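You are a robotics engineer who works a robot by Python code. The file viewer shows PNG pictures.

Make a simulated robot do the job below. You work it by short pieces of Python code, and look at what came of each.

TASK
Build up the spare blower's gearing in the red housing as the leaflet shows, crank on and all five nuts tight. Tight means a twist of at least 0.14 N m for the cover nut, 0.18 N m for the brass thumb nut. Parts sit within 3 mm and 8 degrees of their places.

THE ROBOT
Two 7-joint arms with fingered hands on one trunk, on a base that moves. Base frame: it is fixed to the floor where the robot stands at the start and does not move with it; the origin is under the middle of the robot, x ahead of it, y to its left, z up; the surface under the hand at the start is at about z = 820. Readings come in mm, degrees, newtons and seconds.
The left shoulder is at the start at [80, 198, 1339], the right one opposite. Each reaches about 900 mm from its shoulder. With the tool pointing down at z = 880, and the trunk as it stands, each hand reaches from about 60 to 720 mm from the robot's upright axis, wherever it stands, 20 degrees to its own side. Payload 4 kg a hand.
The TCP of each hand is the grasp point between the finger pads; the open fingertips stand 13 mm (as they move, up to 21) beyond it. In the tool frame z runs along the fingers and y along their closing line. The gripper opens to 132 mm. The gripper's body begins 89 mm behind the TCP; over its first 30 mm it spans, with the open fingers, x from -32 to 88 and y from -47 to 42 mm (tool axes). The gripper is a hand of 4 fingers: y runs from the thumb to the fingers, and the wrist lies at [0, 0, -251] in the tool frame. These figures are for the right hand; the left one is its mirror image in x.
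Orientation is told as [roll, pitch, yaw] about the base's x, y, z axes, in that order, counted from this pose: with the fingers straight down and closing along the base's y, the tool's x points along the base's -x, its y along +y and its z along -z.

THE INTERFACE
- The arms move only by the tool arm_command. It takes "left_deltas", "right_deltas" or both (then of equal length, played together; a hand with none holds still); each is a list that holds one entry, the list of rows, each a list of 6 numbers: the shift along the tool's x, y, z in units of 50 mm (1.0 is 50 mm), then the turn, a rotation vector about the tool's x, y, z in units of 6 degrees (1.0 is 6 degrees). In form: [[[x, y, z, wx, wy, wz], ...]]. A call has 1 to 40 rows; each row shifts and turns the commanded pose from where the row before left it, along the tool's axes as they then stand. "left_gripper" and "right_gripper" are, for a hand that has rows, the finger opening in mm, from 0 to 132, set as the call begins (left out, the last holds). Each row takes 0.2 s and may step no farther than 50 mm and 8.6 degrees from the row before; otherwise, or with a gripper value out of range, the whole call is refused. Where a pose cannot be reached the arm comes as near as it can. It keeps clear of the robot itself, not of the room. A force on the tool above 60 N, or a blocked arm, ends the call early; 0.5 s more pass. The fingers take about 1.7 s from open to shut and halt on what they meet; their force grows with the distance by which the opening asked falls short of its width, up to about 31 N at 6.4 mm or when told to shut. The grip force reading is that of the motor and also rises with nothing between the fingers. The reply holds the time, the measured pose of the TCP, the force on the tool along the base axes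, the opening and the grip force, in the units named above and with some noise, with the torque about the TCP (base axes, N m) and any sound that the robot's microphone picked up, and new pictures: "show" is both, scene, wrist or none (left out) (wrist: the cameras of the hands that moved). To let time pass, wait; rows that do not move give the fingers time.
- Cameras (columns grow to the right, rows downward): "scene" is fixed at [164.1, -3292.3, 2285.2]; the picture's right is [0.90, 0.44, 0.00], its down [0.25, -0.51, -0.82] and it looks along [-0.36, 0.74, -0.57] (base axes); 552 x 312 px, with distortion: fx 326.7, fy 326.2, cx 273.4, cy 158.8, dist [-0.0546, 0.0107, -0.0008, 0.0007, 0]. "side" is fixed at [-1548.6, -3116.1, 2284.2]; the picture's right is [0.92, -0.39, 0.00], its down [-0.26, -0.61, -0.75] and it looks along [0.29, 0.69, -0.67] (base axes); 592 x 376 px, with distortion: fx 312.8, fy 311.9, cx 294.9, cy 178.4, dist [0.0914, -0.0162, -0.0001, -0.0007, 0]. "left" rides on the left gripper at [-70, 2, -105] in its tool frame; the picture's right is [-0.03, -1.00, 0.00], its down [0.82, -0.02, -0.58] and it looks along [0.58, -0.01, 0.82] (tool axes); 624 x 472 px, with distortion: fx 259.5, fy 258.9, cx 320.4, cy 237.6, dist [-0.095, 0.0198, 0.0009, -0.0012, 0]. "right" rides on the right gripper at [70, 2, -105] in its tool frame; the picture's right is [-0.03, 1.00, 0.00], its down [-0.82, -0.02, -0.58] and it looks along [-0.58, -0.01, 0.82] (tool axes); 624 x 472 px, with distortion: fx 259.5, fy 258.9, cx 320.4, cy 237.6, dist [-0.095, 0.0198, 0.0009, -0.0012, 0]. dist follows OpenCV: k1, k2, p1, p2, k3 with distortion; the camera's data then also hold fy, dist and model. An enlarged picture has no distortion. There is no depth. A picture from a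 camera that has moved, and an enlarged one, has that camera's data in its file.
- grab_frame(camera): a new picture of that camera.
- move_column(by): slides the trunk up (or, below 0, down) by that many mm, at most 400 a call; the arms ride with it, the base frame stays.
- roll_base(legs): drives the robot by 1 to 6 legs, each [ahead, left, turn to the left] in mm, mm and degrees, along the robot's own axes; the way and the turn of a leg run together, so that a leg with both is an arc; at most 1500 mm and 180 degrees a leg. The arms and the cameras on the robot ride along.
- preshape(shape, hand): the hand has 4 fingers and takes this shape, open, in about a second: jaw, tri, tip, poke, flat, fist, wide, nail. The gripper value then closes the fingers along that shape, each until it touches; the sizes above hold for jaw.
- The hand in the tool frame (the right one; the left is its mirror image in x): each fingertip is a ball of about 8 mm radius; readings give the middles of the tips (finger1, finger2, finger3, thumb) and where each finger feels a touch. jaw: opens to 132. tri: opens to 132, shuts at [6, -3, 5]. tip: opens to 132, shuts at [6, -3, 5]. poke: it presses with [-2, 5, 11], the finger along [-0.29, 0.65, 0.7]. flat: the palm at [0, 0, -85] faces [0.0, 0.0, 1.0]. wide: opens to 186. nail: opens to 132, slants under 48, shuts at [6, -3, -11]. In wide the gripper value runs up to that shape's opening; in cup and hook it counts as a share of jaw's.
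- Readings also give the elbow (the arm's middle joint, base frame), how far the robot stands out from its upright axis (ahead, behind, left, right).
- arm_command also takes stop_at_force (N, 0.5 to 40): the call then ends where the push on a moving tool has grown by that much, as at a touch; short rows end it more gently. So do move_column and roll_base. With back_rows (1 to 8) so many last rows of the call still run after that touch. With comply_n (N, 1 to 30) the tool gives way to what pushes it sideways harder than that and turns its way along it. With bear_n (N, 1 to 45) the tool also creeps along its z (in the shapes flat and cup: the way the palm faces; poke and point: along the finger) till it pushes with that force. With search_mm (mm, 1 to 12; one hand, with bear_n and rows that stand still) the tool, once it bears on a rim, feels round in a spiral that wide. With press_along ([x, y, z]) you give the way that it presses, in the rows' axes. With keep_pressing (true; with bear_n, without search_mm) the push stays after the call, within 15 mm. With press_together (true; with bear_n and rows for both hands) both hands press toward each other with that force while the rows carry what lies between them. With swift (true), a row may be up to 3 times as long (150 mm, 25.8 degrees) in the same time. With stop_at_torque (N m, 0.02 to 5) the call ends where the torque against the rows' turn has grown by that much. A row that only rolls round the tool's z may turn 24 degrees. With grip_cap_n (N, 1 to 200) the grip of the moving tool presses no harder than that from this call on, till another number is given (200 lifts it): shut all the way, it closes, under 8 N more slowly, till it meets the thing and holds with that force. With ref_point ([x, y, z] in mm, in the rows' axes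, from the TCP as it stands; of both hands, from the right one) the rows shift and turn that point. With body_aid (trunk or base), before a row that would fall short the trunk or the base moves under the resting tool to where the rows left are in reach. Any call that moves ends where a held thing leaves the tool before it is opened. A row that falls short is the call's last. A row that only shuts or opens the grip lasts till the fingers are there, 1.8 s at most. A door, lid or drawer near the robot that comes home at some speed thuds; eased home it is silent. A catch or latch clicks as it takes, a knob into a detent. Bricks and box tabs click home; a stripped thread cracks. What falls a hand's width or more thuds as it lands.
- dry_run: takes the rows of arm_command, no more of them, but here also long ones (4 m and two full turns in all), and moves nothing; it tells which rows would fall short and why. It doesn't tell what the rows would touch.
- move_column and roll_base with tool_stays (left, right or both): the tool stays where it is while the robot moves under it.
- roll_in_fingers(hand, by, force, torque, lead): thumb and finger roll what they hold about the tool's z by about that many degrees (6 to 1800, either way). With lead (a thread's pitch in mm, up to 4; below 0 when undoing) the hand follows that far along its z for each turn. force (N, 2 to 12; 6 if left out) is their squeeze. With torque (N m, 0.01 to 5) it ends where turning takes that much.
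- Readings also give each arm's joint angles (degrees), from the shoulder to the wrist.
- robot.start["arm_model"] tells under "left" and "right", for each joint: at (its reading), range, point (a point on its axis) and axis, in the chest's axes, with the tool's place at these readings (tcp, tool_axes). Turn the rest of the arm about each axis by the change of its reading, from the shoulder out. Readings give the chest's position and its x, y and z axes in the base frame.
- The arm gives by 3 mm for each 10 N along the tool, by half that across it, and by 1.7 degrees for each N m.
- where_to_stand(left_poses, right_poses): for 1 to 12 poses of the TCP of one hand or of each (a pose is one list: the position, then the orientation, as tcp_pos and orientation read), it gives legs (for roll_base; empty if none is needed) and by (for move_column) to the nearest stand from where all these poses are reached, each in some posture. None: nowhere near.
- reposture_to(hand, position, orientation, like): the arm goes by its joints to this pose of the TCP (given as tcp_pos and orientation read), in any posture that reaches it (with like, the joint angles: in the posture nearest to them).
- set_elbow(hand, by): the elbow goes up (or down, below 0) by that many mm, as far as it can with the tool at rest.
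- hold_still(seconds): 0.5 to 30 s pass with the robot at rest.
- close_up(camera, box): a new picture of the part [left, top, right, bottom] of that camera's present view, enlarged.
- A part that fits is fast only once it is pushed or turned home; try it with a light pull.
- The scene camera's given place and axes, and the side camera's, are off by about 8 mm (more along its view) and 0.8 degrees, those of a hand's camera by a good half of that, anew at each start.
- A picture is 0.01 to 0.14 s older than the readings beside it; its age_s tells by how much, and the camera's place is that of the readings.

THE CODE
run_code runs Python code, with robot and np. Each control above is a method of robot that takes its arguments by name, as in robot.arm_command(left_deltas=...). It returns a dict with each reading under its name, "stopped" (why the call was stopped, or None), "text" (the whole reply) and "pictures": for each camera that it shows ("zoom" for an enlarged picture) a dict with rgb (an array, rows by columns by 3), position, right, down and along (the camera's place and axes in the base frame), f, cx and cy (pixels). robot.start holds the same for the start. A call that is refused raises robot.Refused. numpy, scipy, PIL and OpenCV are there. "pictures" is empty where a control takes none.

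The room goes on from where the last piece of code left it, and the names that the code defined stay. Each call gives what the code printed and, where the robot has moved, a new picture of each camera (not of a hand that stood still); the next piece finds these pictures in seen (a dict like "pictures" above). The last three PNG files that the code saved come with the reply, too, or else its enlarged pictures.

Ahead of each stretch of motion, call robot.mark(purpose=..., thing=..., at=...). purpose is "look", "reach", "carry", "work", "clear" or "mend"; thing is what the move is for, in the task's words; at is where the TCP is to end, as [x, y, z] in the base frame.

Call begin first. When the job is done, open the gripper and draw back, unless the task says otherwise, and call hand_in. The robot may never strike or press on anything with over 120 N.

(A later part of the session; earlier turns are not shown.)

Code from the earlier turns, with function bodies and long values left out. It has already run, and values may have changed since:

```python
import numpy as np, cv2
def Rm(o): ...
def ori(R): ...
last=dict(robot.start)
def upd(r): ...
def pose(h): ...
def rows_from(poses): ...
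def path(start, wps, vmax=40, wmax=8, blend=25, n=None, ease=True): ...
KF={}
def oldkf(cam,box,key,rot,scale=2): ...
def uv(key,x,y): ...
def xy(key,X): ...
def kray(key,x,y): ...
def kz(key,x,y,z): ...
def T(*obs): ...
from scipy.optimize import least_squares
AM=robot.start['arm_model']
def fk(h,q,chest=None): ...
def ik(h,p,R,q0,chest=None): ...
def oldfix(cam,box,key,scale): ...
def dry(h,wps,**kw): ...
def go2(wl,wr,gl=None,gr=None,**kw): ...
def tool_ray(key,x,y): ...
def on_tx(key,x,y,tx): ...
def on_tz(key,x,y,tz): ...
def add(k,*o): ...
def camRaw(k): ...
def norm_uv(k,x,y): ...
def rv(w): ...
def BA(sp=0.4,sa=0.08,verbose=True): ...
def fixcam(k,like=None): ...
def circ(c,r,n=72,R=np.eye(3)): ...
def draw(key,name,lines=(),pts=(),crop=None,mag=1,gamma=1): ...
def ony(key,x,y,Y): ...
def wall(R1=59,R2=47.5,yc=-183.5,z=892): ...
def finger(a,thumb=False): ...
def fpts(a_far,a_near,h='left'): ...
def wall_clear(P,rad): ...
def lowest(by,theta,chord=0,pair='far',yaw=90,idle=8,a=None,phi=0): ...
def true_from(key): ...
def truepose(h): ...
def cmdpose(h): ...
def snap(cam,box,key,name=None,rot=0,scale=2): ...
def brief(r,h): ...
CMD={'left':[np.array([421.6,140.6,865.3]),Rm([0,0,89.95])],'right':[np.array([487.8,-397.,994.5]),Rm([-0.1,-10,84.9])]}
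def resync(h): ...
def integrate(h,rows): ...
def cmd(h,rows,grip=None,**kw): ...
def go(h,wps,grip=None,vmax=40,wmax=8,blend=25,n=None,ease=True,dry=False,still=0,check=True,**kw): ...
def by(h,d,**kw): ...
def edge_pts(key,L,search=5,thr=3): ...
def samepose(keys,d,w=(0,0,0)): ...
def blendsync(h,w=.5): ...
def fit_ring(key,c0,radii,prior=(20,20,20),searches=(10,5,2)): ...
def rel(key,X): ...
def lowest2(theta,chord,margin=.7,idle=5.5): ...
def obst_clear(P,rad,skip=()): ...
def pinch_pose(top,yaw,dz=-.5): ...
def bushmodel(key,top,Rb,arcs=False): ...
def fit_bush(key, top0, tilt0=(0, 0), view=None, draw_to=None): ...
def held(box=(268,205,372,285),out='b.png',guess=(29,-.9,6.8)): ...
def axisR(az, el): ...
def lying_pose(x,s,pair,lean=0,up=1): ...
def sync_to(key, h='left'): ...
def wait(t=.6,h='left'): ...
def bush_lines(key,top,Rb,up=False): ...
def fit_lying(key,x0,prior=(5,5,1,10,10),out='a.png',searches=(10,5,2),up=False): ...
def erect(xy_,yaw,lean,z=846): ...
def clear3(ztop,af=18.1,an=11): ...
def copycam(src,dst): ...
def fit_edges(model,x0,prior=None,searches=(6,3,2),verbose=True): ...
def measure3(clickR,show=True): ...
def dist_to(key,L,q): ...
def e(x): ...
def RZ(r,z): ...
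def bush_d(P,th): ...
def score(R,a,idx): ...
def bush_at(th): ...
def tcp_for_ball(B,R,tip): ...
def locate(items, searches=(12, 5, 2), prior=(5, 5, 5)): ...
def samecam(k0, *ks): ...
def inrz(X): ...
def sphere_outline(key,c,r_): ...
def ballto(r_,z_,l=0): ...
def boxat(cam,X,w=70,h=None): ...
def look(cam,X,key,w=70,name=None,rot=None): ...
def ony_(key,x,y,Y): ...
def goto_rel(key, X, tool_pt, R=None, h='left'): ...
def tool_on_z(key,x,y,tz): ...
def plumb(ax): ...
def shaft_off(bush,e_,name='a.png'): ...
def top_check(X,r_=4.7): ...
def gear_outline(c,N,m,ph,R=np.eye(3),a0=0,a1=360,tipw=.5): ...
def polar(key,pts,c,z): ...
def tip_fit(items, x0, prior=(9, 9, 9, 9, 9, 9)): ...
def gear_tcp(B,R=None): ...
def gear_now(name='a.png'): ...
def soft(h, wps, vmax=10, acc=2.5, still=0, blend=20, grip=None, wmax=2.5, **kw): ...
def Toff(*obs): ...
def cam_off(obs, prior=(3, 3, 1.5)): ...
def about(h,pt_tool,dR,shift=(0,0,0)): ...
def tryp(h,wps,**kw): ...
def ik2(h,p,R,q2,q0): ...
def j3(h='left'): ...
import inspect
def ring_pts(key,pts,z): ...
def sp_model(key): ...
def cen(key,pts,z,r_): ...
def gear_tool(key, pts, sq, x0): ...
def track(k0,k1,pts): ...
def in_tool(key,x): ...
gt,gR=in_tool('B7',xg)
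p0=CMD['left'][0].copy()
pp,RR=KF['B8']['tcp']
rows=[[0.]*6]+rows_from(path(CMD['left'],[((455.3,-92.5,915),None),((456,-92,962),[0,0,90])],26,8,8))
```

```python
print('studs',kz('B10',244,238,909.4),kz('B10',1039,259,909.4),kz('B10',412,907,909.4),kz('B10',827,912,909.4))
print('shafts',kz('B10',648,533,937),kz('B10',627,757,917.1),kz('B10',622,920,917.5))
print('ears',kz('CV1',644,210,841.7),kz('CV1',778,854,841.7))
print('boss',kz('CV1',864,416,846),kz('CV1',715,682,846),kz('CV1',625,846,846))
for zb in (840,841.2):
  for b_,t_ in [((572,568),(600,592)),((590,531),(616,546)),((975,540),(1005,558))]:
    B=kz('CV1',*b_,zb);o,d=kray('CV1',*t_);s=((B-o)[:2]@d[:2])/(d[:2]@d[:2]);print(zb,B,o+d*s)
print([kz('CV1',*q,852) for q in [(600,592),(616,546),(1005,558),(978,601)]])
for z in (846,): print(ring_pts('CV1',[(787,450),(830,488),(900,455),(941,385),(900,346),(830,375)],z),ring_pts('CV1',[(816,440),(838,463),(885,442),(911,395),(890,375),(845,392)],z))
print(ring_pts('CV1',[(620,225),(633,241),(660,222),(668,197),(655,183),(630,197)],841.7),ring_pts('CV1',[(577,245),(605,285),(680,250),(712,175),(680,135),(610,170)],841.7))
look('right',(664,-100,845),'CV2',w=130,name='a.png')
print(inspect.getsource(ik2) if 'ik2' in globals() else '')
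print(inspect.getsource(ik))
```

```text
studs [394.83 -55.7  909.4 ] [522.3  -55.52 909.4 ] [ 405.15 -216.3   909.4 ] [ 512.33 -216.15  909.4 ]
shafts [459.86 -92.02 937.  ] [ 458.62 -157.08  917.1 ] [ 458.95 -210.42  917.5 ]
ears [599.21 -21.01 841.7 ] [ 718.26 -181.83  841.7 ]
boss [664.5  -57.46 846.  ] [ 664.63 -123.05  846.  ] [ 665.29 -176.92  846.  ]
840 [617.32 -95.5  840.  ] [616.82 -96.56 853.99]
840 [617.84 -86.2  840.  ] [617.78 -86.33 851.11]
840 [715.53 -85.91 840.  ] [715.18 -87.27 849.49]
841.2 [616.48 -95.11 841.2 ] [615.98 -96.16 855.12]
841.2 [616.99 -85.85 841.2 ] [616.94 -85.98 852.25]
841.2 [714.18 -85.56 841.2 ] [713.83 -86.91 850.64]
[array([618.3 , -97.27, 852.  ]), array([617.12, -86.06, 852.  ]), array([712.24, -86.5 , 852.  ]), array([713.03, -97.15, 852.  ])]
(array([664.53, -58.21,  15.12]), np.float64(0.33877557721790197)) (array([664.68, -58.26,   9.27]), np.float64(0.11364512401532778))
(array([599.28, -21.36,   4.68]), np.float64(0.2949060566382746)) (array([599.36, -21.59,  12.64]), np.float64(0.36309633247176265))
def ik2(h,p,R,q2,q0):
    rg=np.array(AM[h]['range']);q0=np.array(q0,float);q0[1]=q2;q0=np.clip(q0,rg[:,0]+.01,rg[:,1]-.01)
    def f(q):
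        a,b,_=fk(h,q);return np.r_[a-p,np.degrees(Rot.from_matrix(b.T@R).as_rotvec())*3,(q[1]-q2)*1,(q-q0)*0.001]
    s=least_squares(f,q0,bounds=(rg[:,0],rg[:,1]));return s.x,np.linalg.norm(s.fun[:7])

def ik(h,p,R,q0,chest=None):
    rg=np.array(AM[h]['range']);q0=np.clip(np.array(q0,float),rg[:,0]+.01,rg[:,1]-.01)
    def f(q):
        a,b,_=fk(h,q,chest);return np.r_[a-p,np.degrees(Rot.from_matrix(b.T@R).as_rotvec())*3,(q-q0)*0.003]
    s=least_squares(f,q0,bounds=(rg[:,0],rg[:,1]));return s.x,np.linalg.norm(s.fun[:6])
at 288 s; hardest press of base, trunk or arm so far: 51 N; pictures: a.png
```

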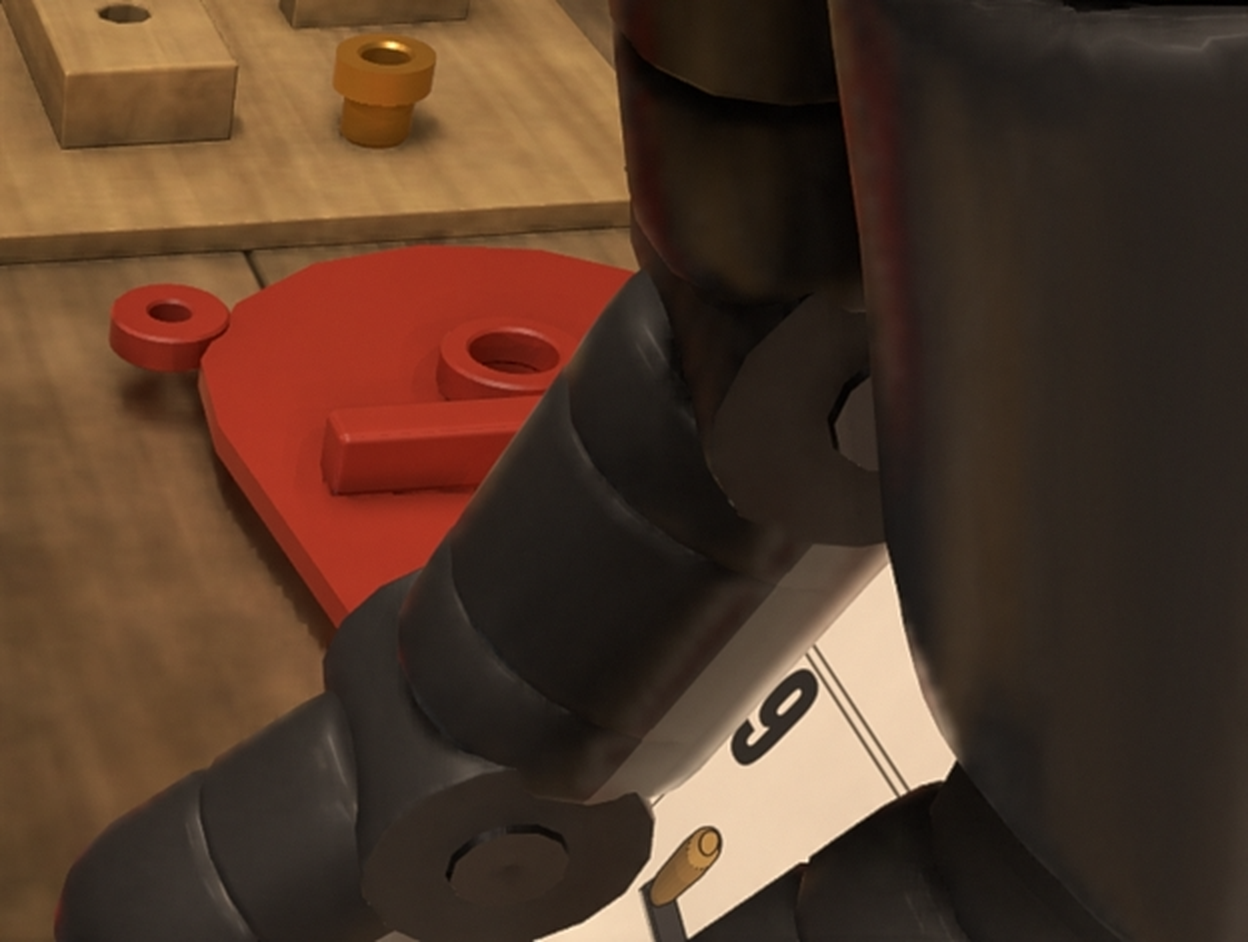

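```python
for a in (10,20,40,56,62,66,74):
    try: print(a,np.round(finger(a,0),1).tolist(),np.round(finger(a,1),1).tolist())
    except Exception as e: print(a,e)
print('bench edge',kz('CV1',1248,392,820),kz('CV1',828,941,820))
print('outline',[kz('CV1',*q,840)[:2] for q in [(614,315),(553,440),(467,785),(1160,333),(1085,448),(800,790),(1186,200),(1145,96),(1032,54),(884,86),(732,181)]])
print(last["right joints allow a turn about the tool's z of"],AM['right']['range'])
for yaw in (90,0,-90):
    mid=[((560,-200,1000),[0,0,(85+yaw)/2])]
    print(yaw,tryp('right',mid+[((665,-91,880),[0,0,yaw]),((665,-91,842),None)]))
    print('   ',tryp('right',mid+[((665,-91,880),[0,0,yaw]),((665,-91,960),None),((458,-126,960),None),((458,-126,900),None)]))
print('left',tryp('left',[((665,-91,880),None),((665,-91,842),None)]))
```

```text
10 [[10.0, 5.0], [25.3, -11.5], [41.6, -42.5], [33.0, -95.0]] [[10.0, 5.0], [20.4, -16.3], [36.0, -50.0], [33.0, -95.0]]
20 [[20.0, 5.0], [34.6, -11.5], [46.8, -42.5], [33.0, -95.0]] [[20.0, 5.0], [28.8, -16.3], [41.6, -50.0], [33.0, -95.0]]
40 [[40.0, 5.0], [53.2, -11.5], [57.2, -42.5], [33.0, -95.0]] [[40.0, 5.0], [45.8, -16.3], [52.6, -50.0], [33.0, -95.0]]
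56 [[56.0, 5.0], [68.1, -11.5], [65.6, -42.5], [33.0, -95.0]] [[56.0, 5.0], [59.4, -16.3], [61.4, -50.0], [33.0, -95.0]]
62 [[62.0, 5.0], [73.6, -11.5], [68.7, -42.5], [33.0, -95.0]] [[62.0, 5.0], [64.6, -16.3], [64.6, -50.0], [33.0, -95.0]]
66 [[66.0, 5.0], [77.4, -11.5], [70.8, -42.5], [33.0, -95.0]] [[66.0, 5.0], [67.9, -16.3], [66.8, -50.0], [33.0, -95.0]]
74 [[74.0, 5.0], [84.8, -11.5], [74.9, -42.5], [33.0, -95.0]] [[74.0, 5.0], [74.8, -16.3], [71.2, -50.0], [33.0, -95.0]]
bench edge [781.38 -53.91 820.  ] [ 783.18 -235.24  820.  ]
outline [array([602.64, -39.89]), array([599.86, -65.54]), array([ 613.89, -160.3 ]), array([725.64, -40.03]), array([726.95, -63.96]), array([ 713.66, -159.69]), array([711.69, -16.25]), array([689.98,  -0.16]), array([663.25,   5.35]), array([637.73,  -0.12]), array([615.98, -15.72])]
[270.0, -80.0] [[-107.0, 107.0], [-66.0, 124.0], [-26.0, 95.0], [2.0, 147.0], [-164.0, 164.0], [-164.0, 164.0], [-172.0, 172.0]]
90 (12, 'right hand would fall short: row 7, 8, 9, 10, 11, 12 (row 7: the arm would meet the other arm; short by 29.0 mm and 0.0 degrees; no clear posture reac')
    (18, 'right hand would fall short: row 6, 7, 8, 9, 10, 11, 12, 15, 16 (row 6: the arm would meet the other arm; short by 4.0 mm and 0.0 degrees; no clear po')
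0 (14, 'right hand would fall short: row 8, 9, 10, 11, 12, 13 (row 8: the arm would meet the other arm; short by 23.0 mm and 5.0 degrees; no clear posture rea')
    (20, 'right hand would fall short: row 8, 9, 10, 11, 12, 13 (row 8: the arm would meet the other arm; short by 37.0 mm and 8.0 degrees; no clear posture rea')
-90 (25, 'right hand would fall short: row 14, 15, 16, 17, 18, 19, 20, 21, 22, 23, 24, 25 (row 14: the arm would meet the other arm; short by 8.0 mm and 3.0 deg')
    (32, 'right hand would fall short: row 14, 15, 16, 17, 18, 19, 20, 21, 22, 23, 24, 25 (row 14: the arm would meet the other arm; short by 8.0 mm and 3.0 deg')
left (8, 'left hand would fall short: row 6, 7, 8 (row 6: the arm is stretched; short by 37.0 mm and 0.0 degrees; no clear posture reaches the last pose from he')
at 288 s; hardest press of base, trunk or arm so far: 51 N; pictures: scene, side
```

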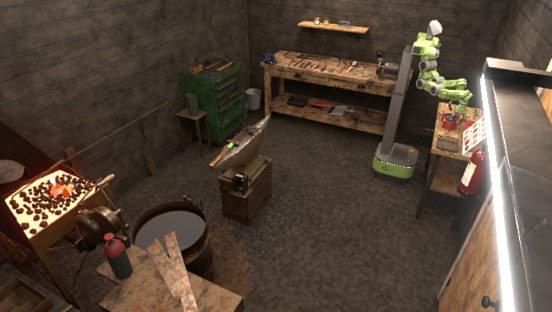

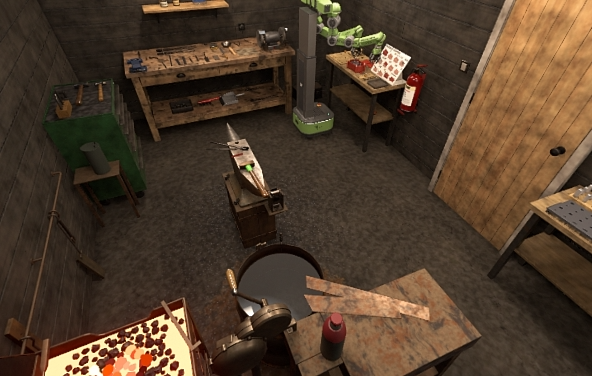

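```python
robot.mark(purpose='reach',thing='cover',at=[664,-96,840])
r=upd(robot.roll_base(legs=[[0,-110,0]],tool_stays='both'))
brief(r,'left');brief(r,'right');print(r['robot x, y, heading'],j3('left'),j3('right'),r['chest position'])
resync('left');resync('right');print(CMD['left'][0],CMD['right'][0])
print(tryp('left',[((600,-96,950),[0,0,90]),((664,-96,885),[0,0,90]),((664,-96,838),None)]))
print(tryp('left',[((664,-96,885),[0,0,90]),((640,-100,975),None),((458,-130,975),None),((458,-130,900),None)]))
```

```text
t 290.6 stop: None | left [454.9, -92.7, 962.2] [-0.2, 0.1, 90.1] F [0.7, 0.4, -0.4] T [0.01, -0.02, 0.01] w 18.6 gf 0.0
   > hardest press of base, trunk or arm so far: 51 N
   > stops so far: 4
t 290.6 stop: None | right [486.3, -398.8, 993.9] [-0.1, -10.0, 84.8] F [-0.2, 1.0, -0.5] T [0.0, -0.02, 0.01] w 25.1 gf 0.0
   > hardest press of base, trunk or arm so far: 51 N
   > stops so far: 4
[54.8, -19.9, -0.0] [ 111.  198. 1176.] [  91. -189. 1181.] [56.6, -20.8, 1340.3]
[455.37 -92.7  961.93] [ 486.87 -398.9   994.21]
(8, 'every row is in reach')
(14, 'every row is in reach')
at 291 s; hardest press of base, trunk or arm so far: 51 N; pictures: scene, side
```

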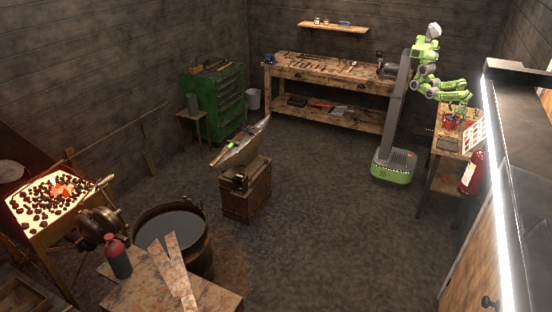

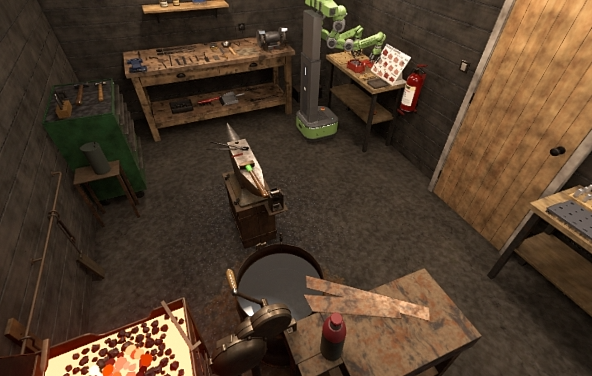

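```python
snap('left',[200,70,440,310],'B11','c.png')
r=upd(robot.preshape(shape='jaw',hand='left'));brief(r,'left')
go('left',[((560,-95,950),[0,0,90]),((660,-96,905),[0,0,90]),((663.5,-96,880),[0,0,90])],grip=132,vmax=36,blend=25,still=2)
snap('left',[130,20,510,305],'CV3','a.png')
look('right',(610,-100,845),'CV4',w=130,name='b.png')
```

```text
t 291.5 stop: None | left [455.0, -92.2, 962.3] [-0.2, 0.1, 90.1] F [-0.3, -0.2, 0.1] T [0.06, 0.0, 0.0] w 125.3 gf 0.1
   > hardest press of base, trunk or arm so far: 51 N
   > stops so far: 4
t 293.9 stop: None | left [663.4, -96.7, 881.6] [-0.2, 0.1, 90.1] F [-0.2, 0.2, 0.1] T [-0.01, 0.0, 0.03] w 131.9 gf 0.0
   > left_mean force: [0.07, -0.02, -0.04]
   > right_mean force: [-0.17, 0.14, 0.19]
   > hardest press of base, trunk or arm so far: 51 N
   > stops so far: 4
   cmd [663.5 -96.  880. ] [ 0.  0. 90.] cam [664.48 -96.24 881.01] tips [[-17.6, 74.2, 4.6], [18.0, 74.4, 5.1], [18.7, -74.4, 4.6], [-18.5, -73.7, 4.8]]
at 294 s; hardest press of base, trunk or arm so far: 51 N; pictures: scene, left, side, c.png, a.png, b.png
```

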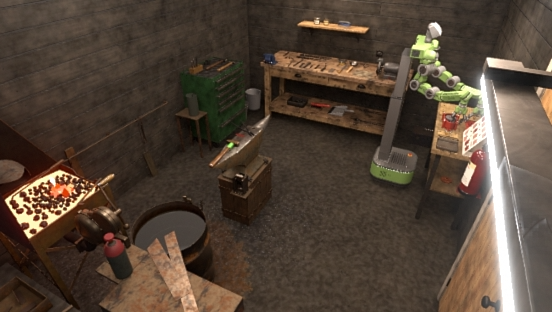

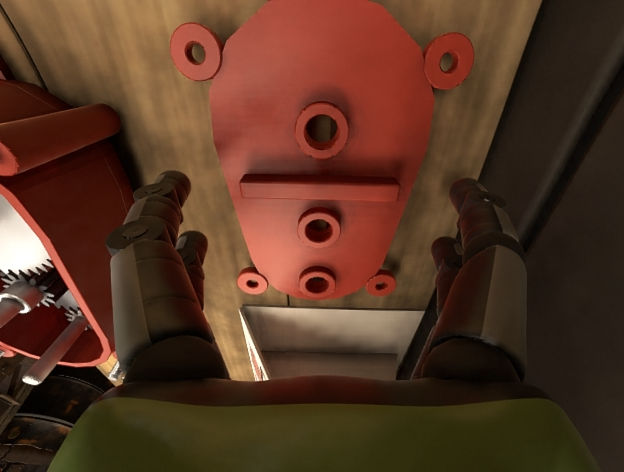

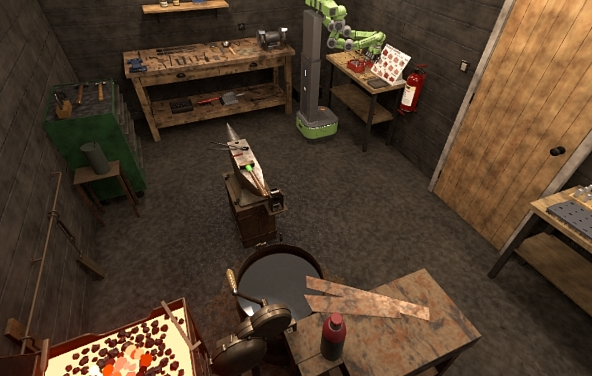

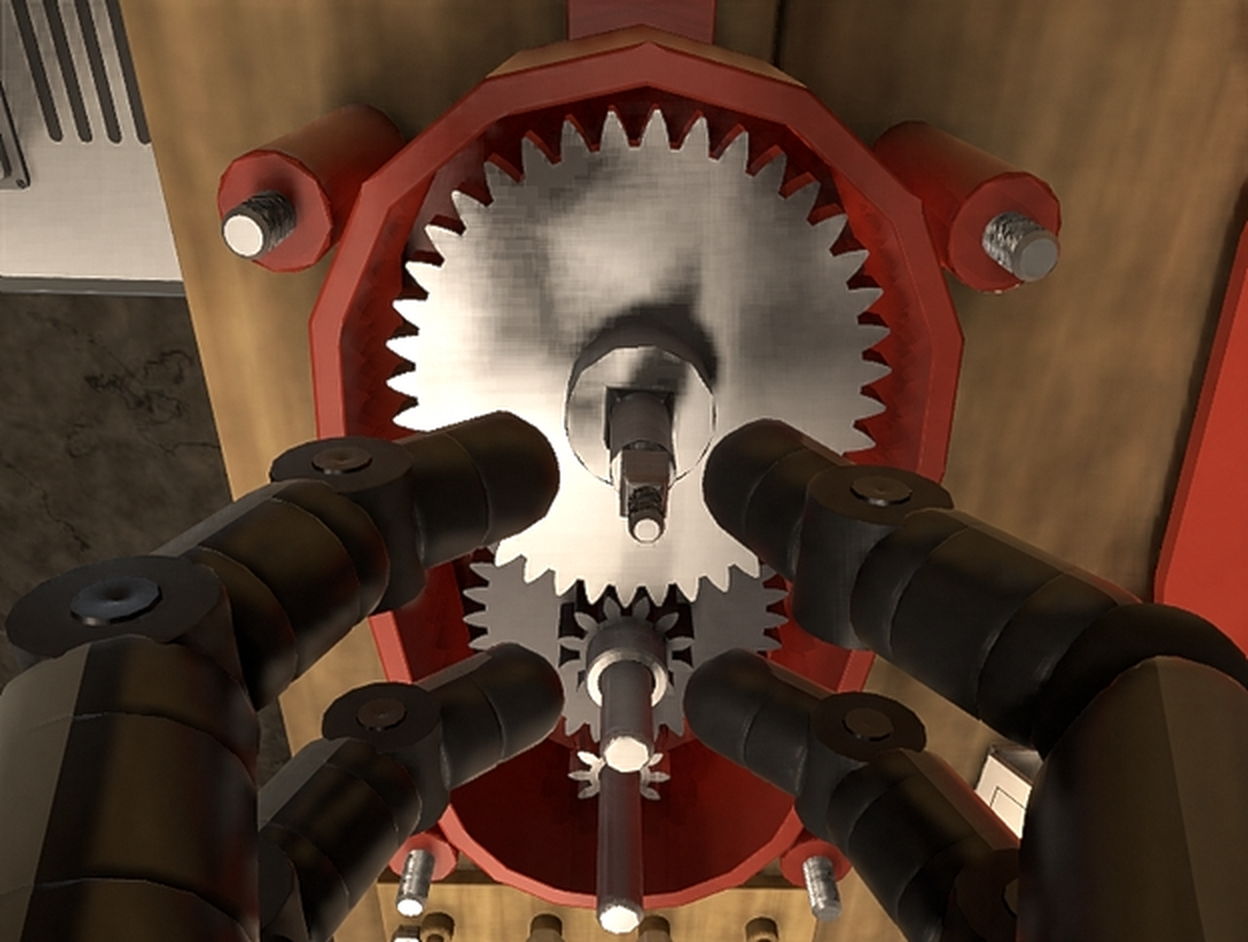

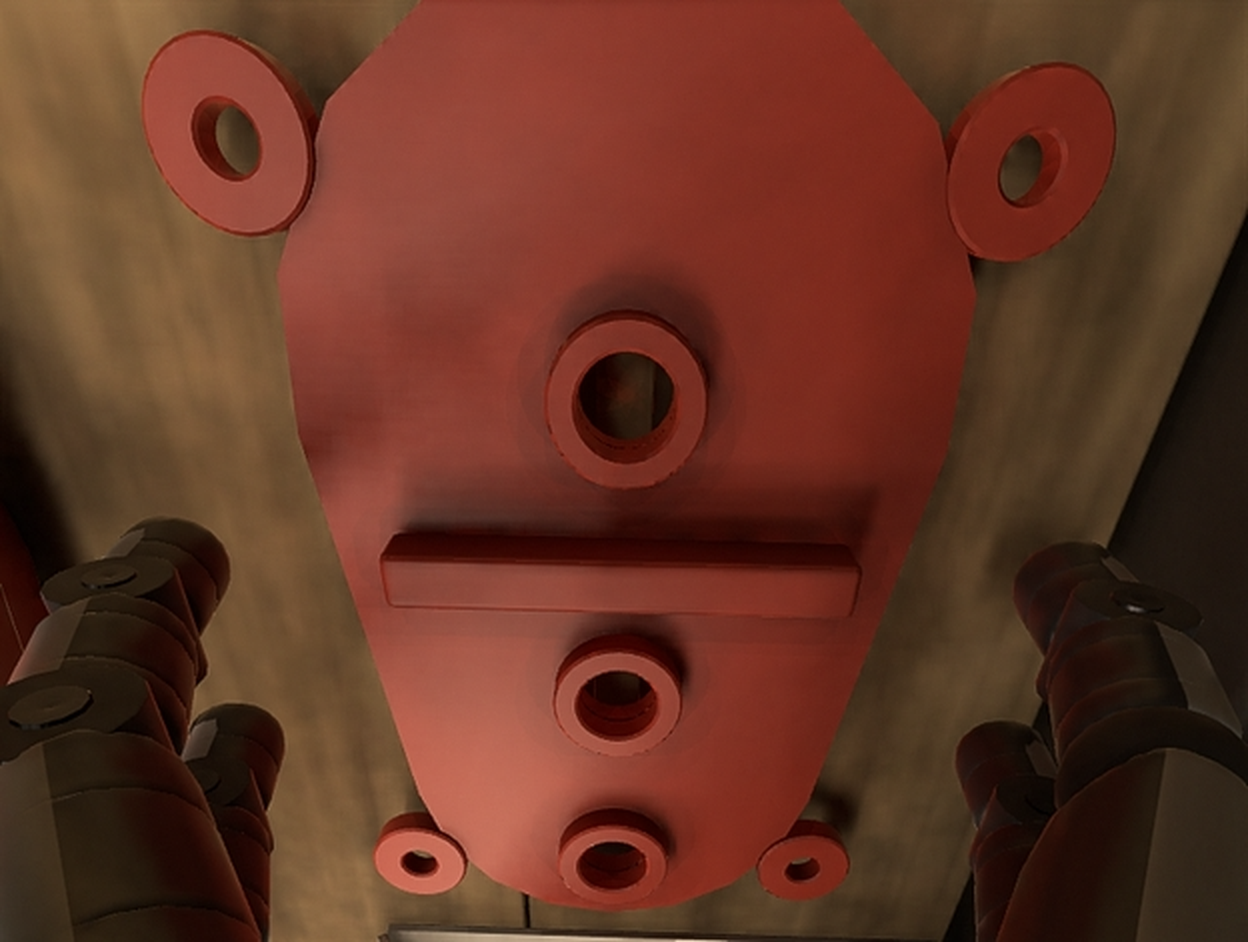

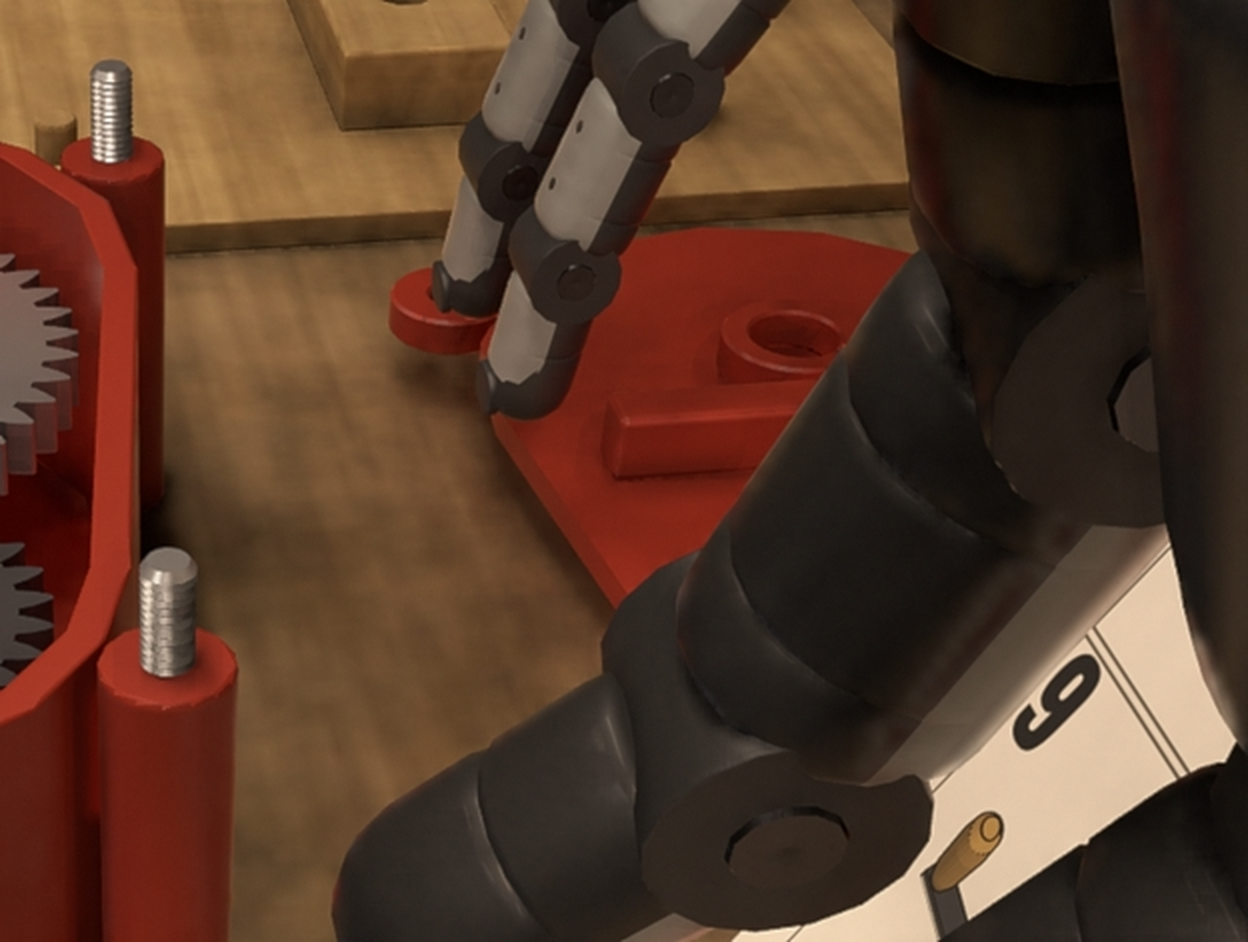

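```python
print('studs now',kz('B11',243,236,909.4),kz('B11',1038,256,909.4),kz('B11',412,905,909.4),kz('B11',827,910,909.4))
EAR=np.array([[-63.75,37,0],[63.75,37,0],[-53.65,-123.5,0],[53.65,-123.5,0]])   # about boss 1, at the ears' top
def cov_model(key,ears=(0,1,2,3),boss=(0,1,2),dzb=None):
    def m(x):
        Rg=rv([x[3],x[4],0])@rv([0,0,x[5]]);L=[]
        for i in ears: L+=[(key,circ(x[:3]+Rg@EAR[i],RE1,R=Rg)),(key,circ(x[:3]+Rg@EAR[i],RE0,R=Rg))]
        for i in boss: c_=x[:3]+Rg@np.array([0,(0,-65,-117.5)[i],DZB]);L+=[(key,circ(c_,9.55,R=Rg)),(key,circ(c_,14.5,R=Rg))]
        return L
    return m
RE0,RE1,DZB=4.9,12.3,4.5
ce=[(227,138),(1034,168),(420,860),(802,868)];cb_=[(626,408),(617,705),(613,867)]
def e(x):
    Rg=rv([0,0,x[3]]);o=[]
    for q,E_ in zip(ce,EAR): o+=list(xy('CV3',x[:3]+Rg@E_)-q)
    for q,y_ in zip(cb_,(0,-65,-117.5)): o+=list(xy('CV3',x[:3]+Rg@np.array([0,y_,x[4]]))-q)
    return o
s=least_squares(e,[664,-58,841.7,0,4.5]);print(s.x,np.round(s.fun,1));DZB=s.x[4]
xv=np.r_[s.x[:3],0,0,s.x[3]]
draw('CV3','a.png',[L for k,L in cov_model('CV3')(xv)])
zp=xv[2]-1.2
print('outline',[kz('CV3',*q,zp)[:2] for q in [(277,272),(299,436),(360,622),(424,804),(976,293),(947,455),(880,630),(806,812)]])
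a=kz('CV4',530,452,zp);o,d=kray('CV4',530,474);print(a,o+d*(((a-o)[:2]@d[:2])/(d[:2]@d[:2])))
a=kz('CV4',440,322,xv[2]);o,d=kray('CV4',441,353);print(a,o+d*(((a-o)[:2]@d[:2])/(d[:2]@d[:2])))
```

```text
studs now [395.52 -56.16 909.4 ] [521.89 -56.27 909.4 ] [ 405.41 -215.07  909.4 ] [ 511.64 -215.52  909.4 ]
[664.17 -58.57 840.9   -0.25   6.16] [-0.2 -0.9 -1.2 -0.2  0.3  1.6 -0.4 -0.5  1.4  0.7  0.7  0.9 -0.5 -1.2]
outline [array([603.6 , -39.55]), array([601.32, -66.88]), array([ 605.96, -107.08]), array([ 613.36, -161.3 ]), array([724.7 , -39.64]), array([727.32, -67.48]), array([ 722.88, -106.56]), array([ 715.39, -162.23])]
[603.26 -82.04 839.7 ] [603.79 -82.2  834.76]
[595.83 -30.34 840.9 ] [596.64 -30.55 833.69]
at 294 s; hardest press of base, trunk or arm so far: 51 N; pictures: a.png
```

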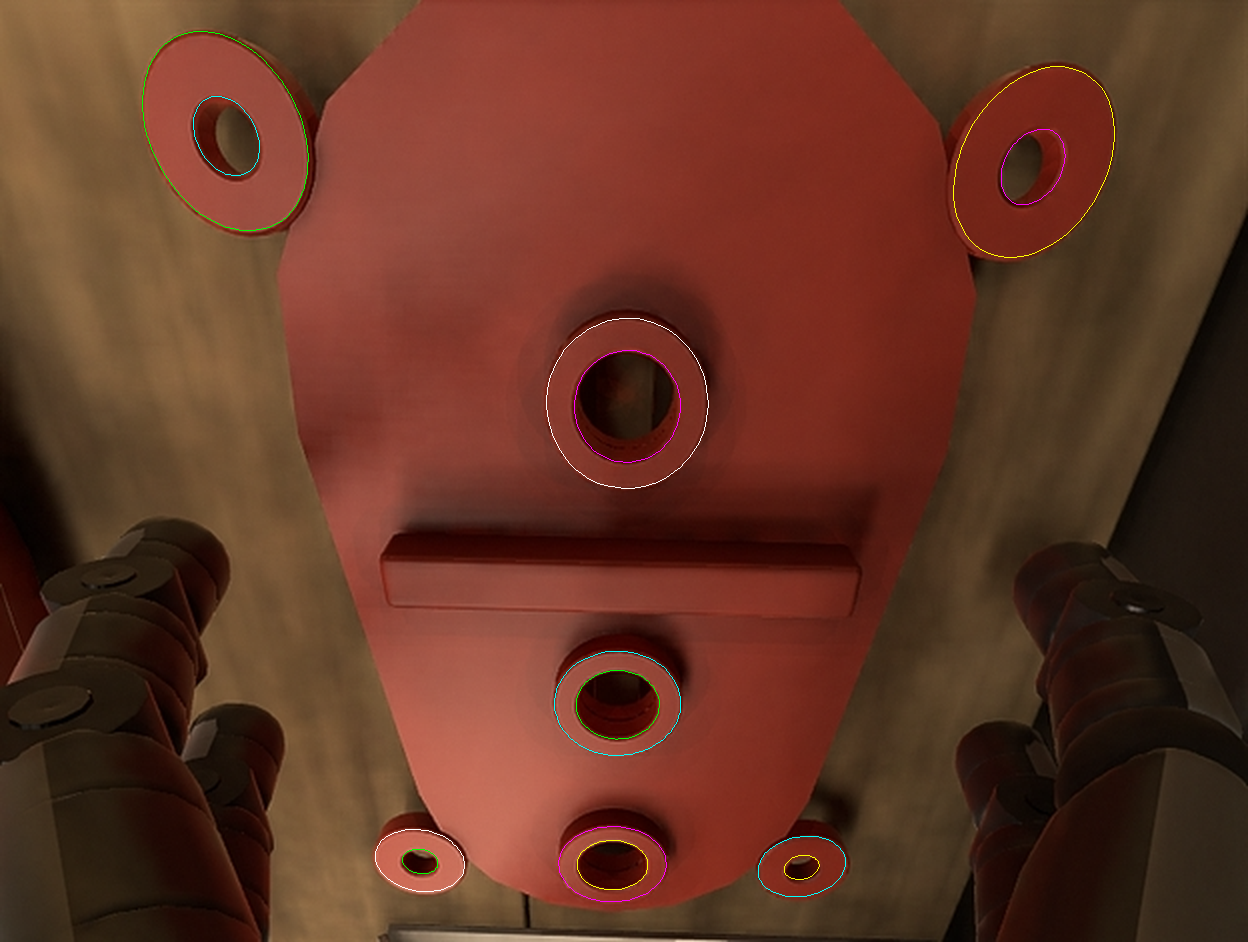

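```python
tgt=goto_rel('CV3',(664.0,-96,840.3),(0,0,0));print(tgt)
go('left',[(tgt,None)],vmax=9,stop_at_force=4,still=1)
snap('left',[130,20,510,305],'CV3','a.png')
look('right',(600,-100,838),'CV4',w=60,name='b.png')
```

```text
[663.02 -95.76 839.29]
t 296.9 stop: None | left [664.7, -95.5, 839.5] [0.0, 0.1, 90.1] F [0.1, -0.7, 0.0] T [0.04, -0.04, -0.01] w 131.9 gf 0.1
   > hardest press of base, trunk or arm so far: 51 N
   > stops so far: 4
   cmd [663.02 -95.76 839.29] [ 0.  0. 90.] cam [665.41 -95.06 840.33] tips [[-17.6, 74.2, 4.6], [18.0, 74.4, 5.1], [18.7, -74.4, 4.6], [-18.5, -73.7, 4.8]]
at 297 s; hardest press of base, trunk or arm so far: 51 N; pictures: scene, left, side, a.png, b.png
```

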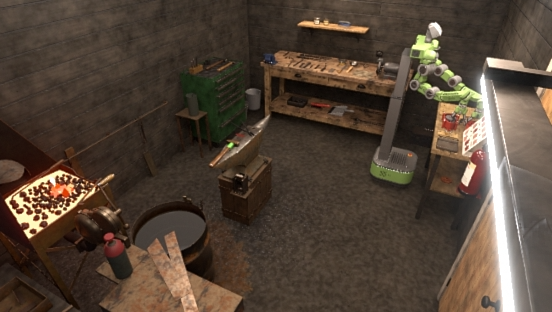

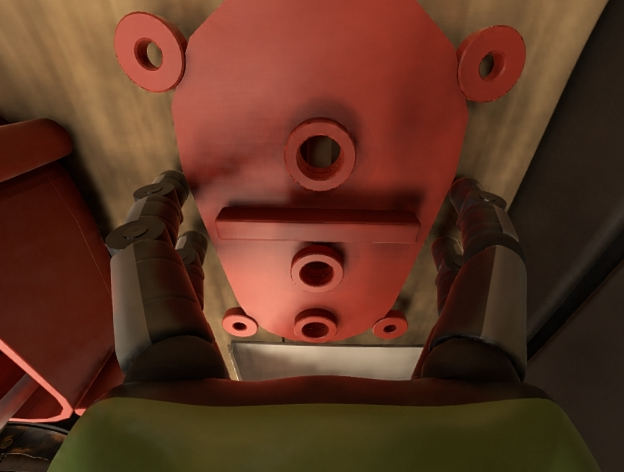

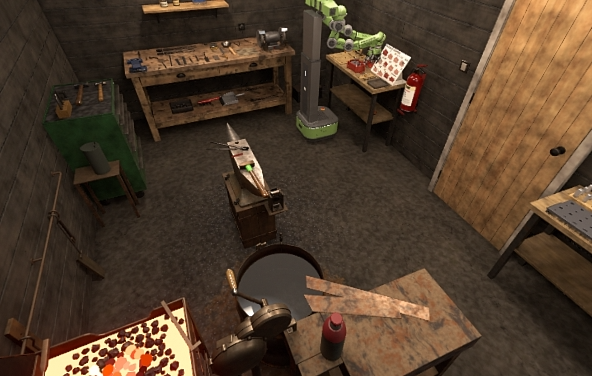

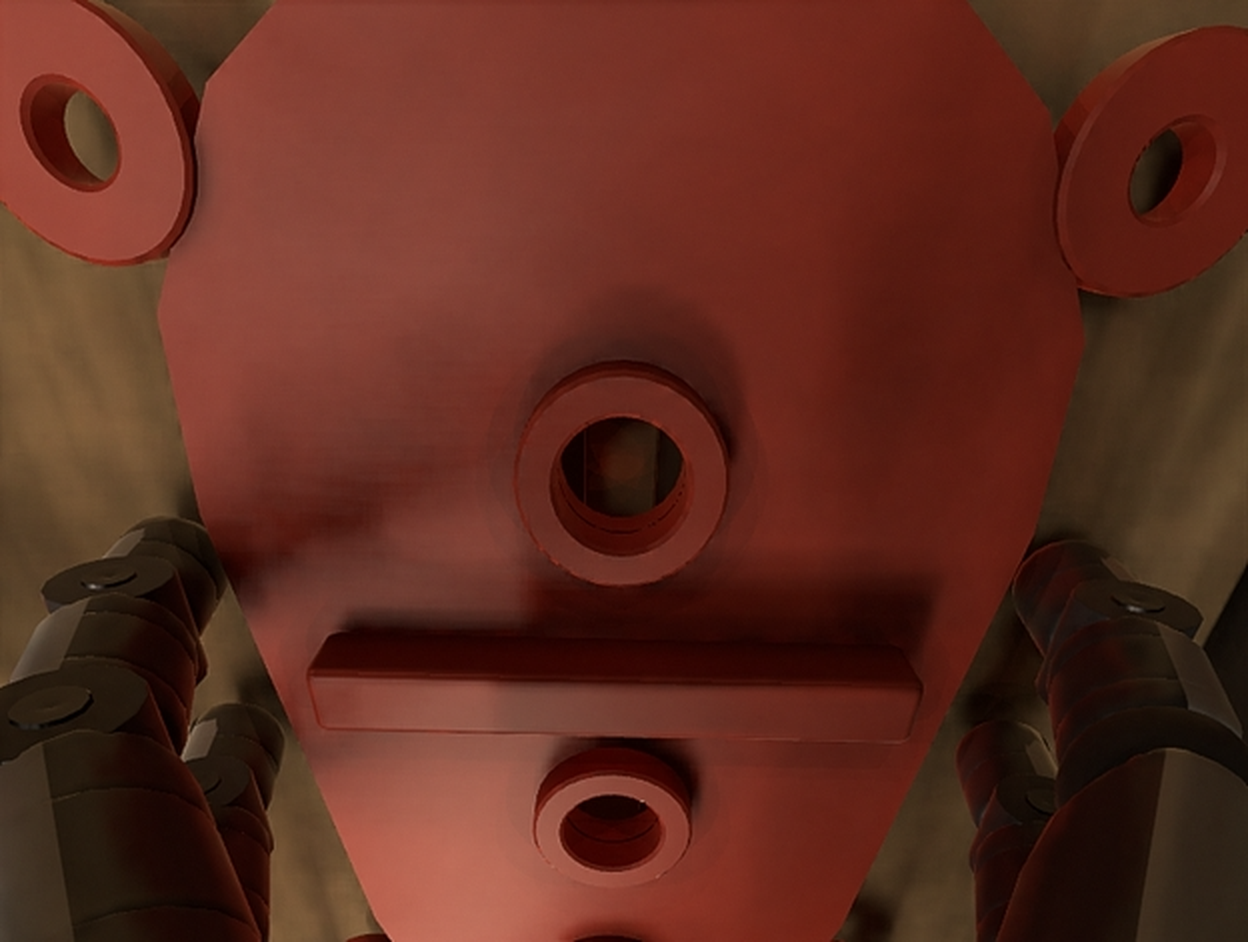

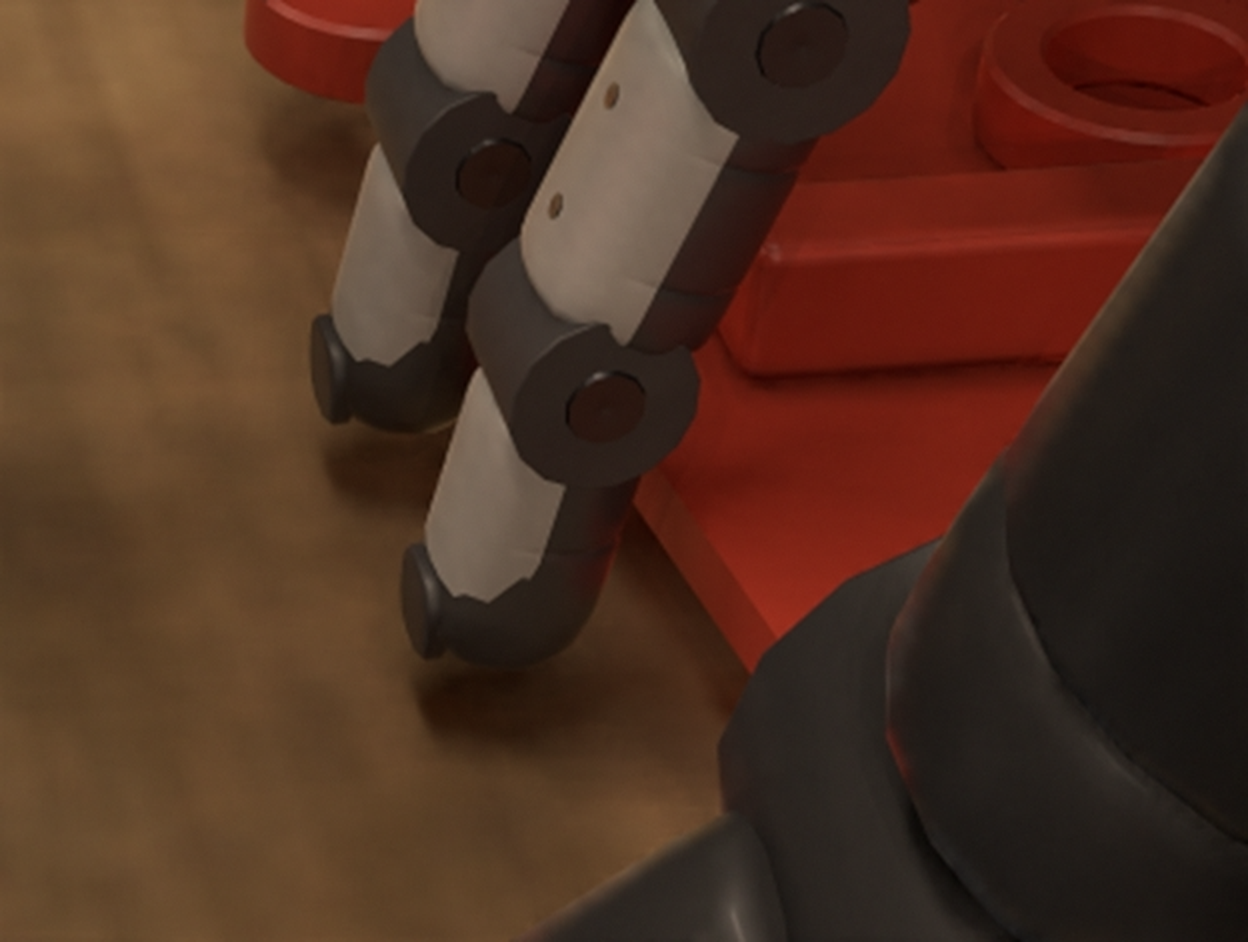

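```python
cmd('left',[[0.]*6]*3,grip=0,grip_cap_n=200)
def cov_fit(key,x0,ears=(0,1,2,3),boss=(0,1,2),searches=(8,4,2)):
    x=fit_edges(cov_model(key,ears,boss),x0,(5,5,5,3,3,3),searches);pp,RR=KF[key]['tcp'];print('   boss1 in tool',RR.T@(x[:3]-pp));return x
snap('left',[100,10,540,345],'CV5')
xv5=cov_fit('CV5',xv+[0.3,0.3,0,0,0,0]);draw('CV5','a.png',[L for k,L in cov_model('CV5')(xv5)])
look('right',(600,-100,838),'CV4',w=60,name='b.png')
```

```text
t 298.4 stop: None | left [664.2, -95.9, 840.5] [0.1, 0.1, 90.1] F [1.1, -1.6, -0.2] T [0.05, -0.05, -0.01] w 116.0 gf 31.3
   > left_mean force: [0.18, -0.3, -0.02]
   > left_touch: [[-18.4, 63.9, 3.2], [17.9, 58.5, 5.8], [17.6, -55.8, 6.1], [-19.1, -59.9, 1.6]]
   > right_mean force: [0.02, -0.05, -0.09]
   > hardest press of base, trunk or arm so far: 51 N
   > stops so far: 4
   cmd [663.02 -95.76 839.29] [ 0.  0. 90.] cam [666.17 -95.23 838.44] tips [[-18.5, 67.6, 5.8], [17.7, 63.1, 6.1], [18.0, -60.2, 5.7], [-18.0, -64.8, 6.1]]
   fit [664.38 -57.55 839.51  -0.19   0.17  -0.23] inliers 557 / 867
   boss1 in tool [-37.69   1.67  -0.93]
at 298 s; hardest press of base, trunk or arm so far: 51 N; pictures: scene, left, side, a.png, b.png
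```

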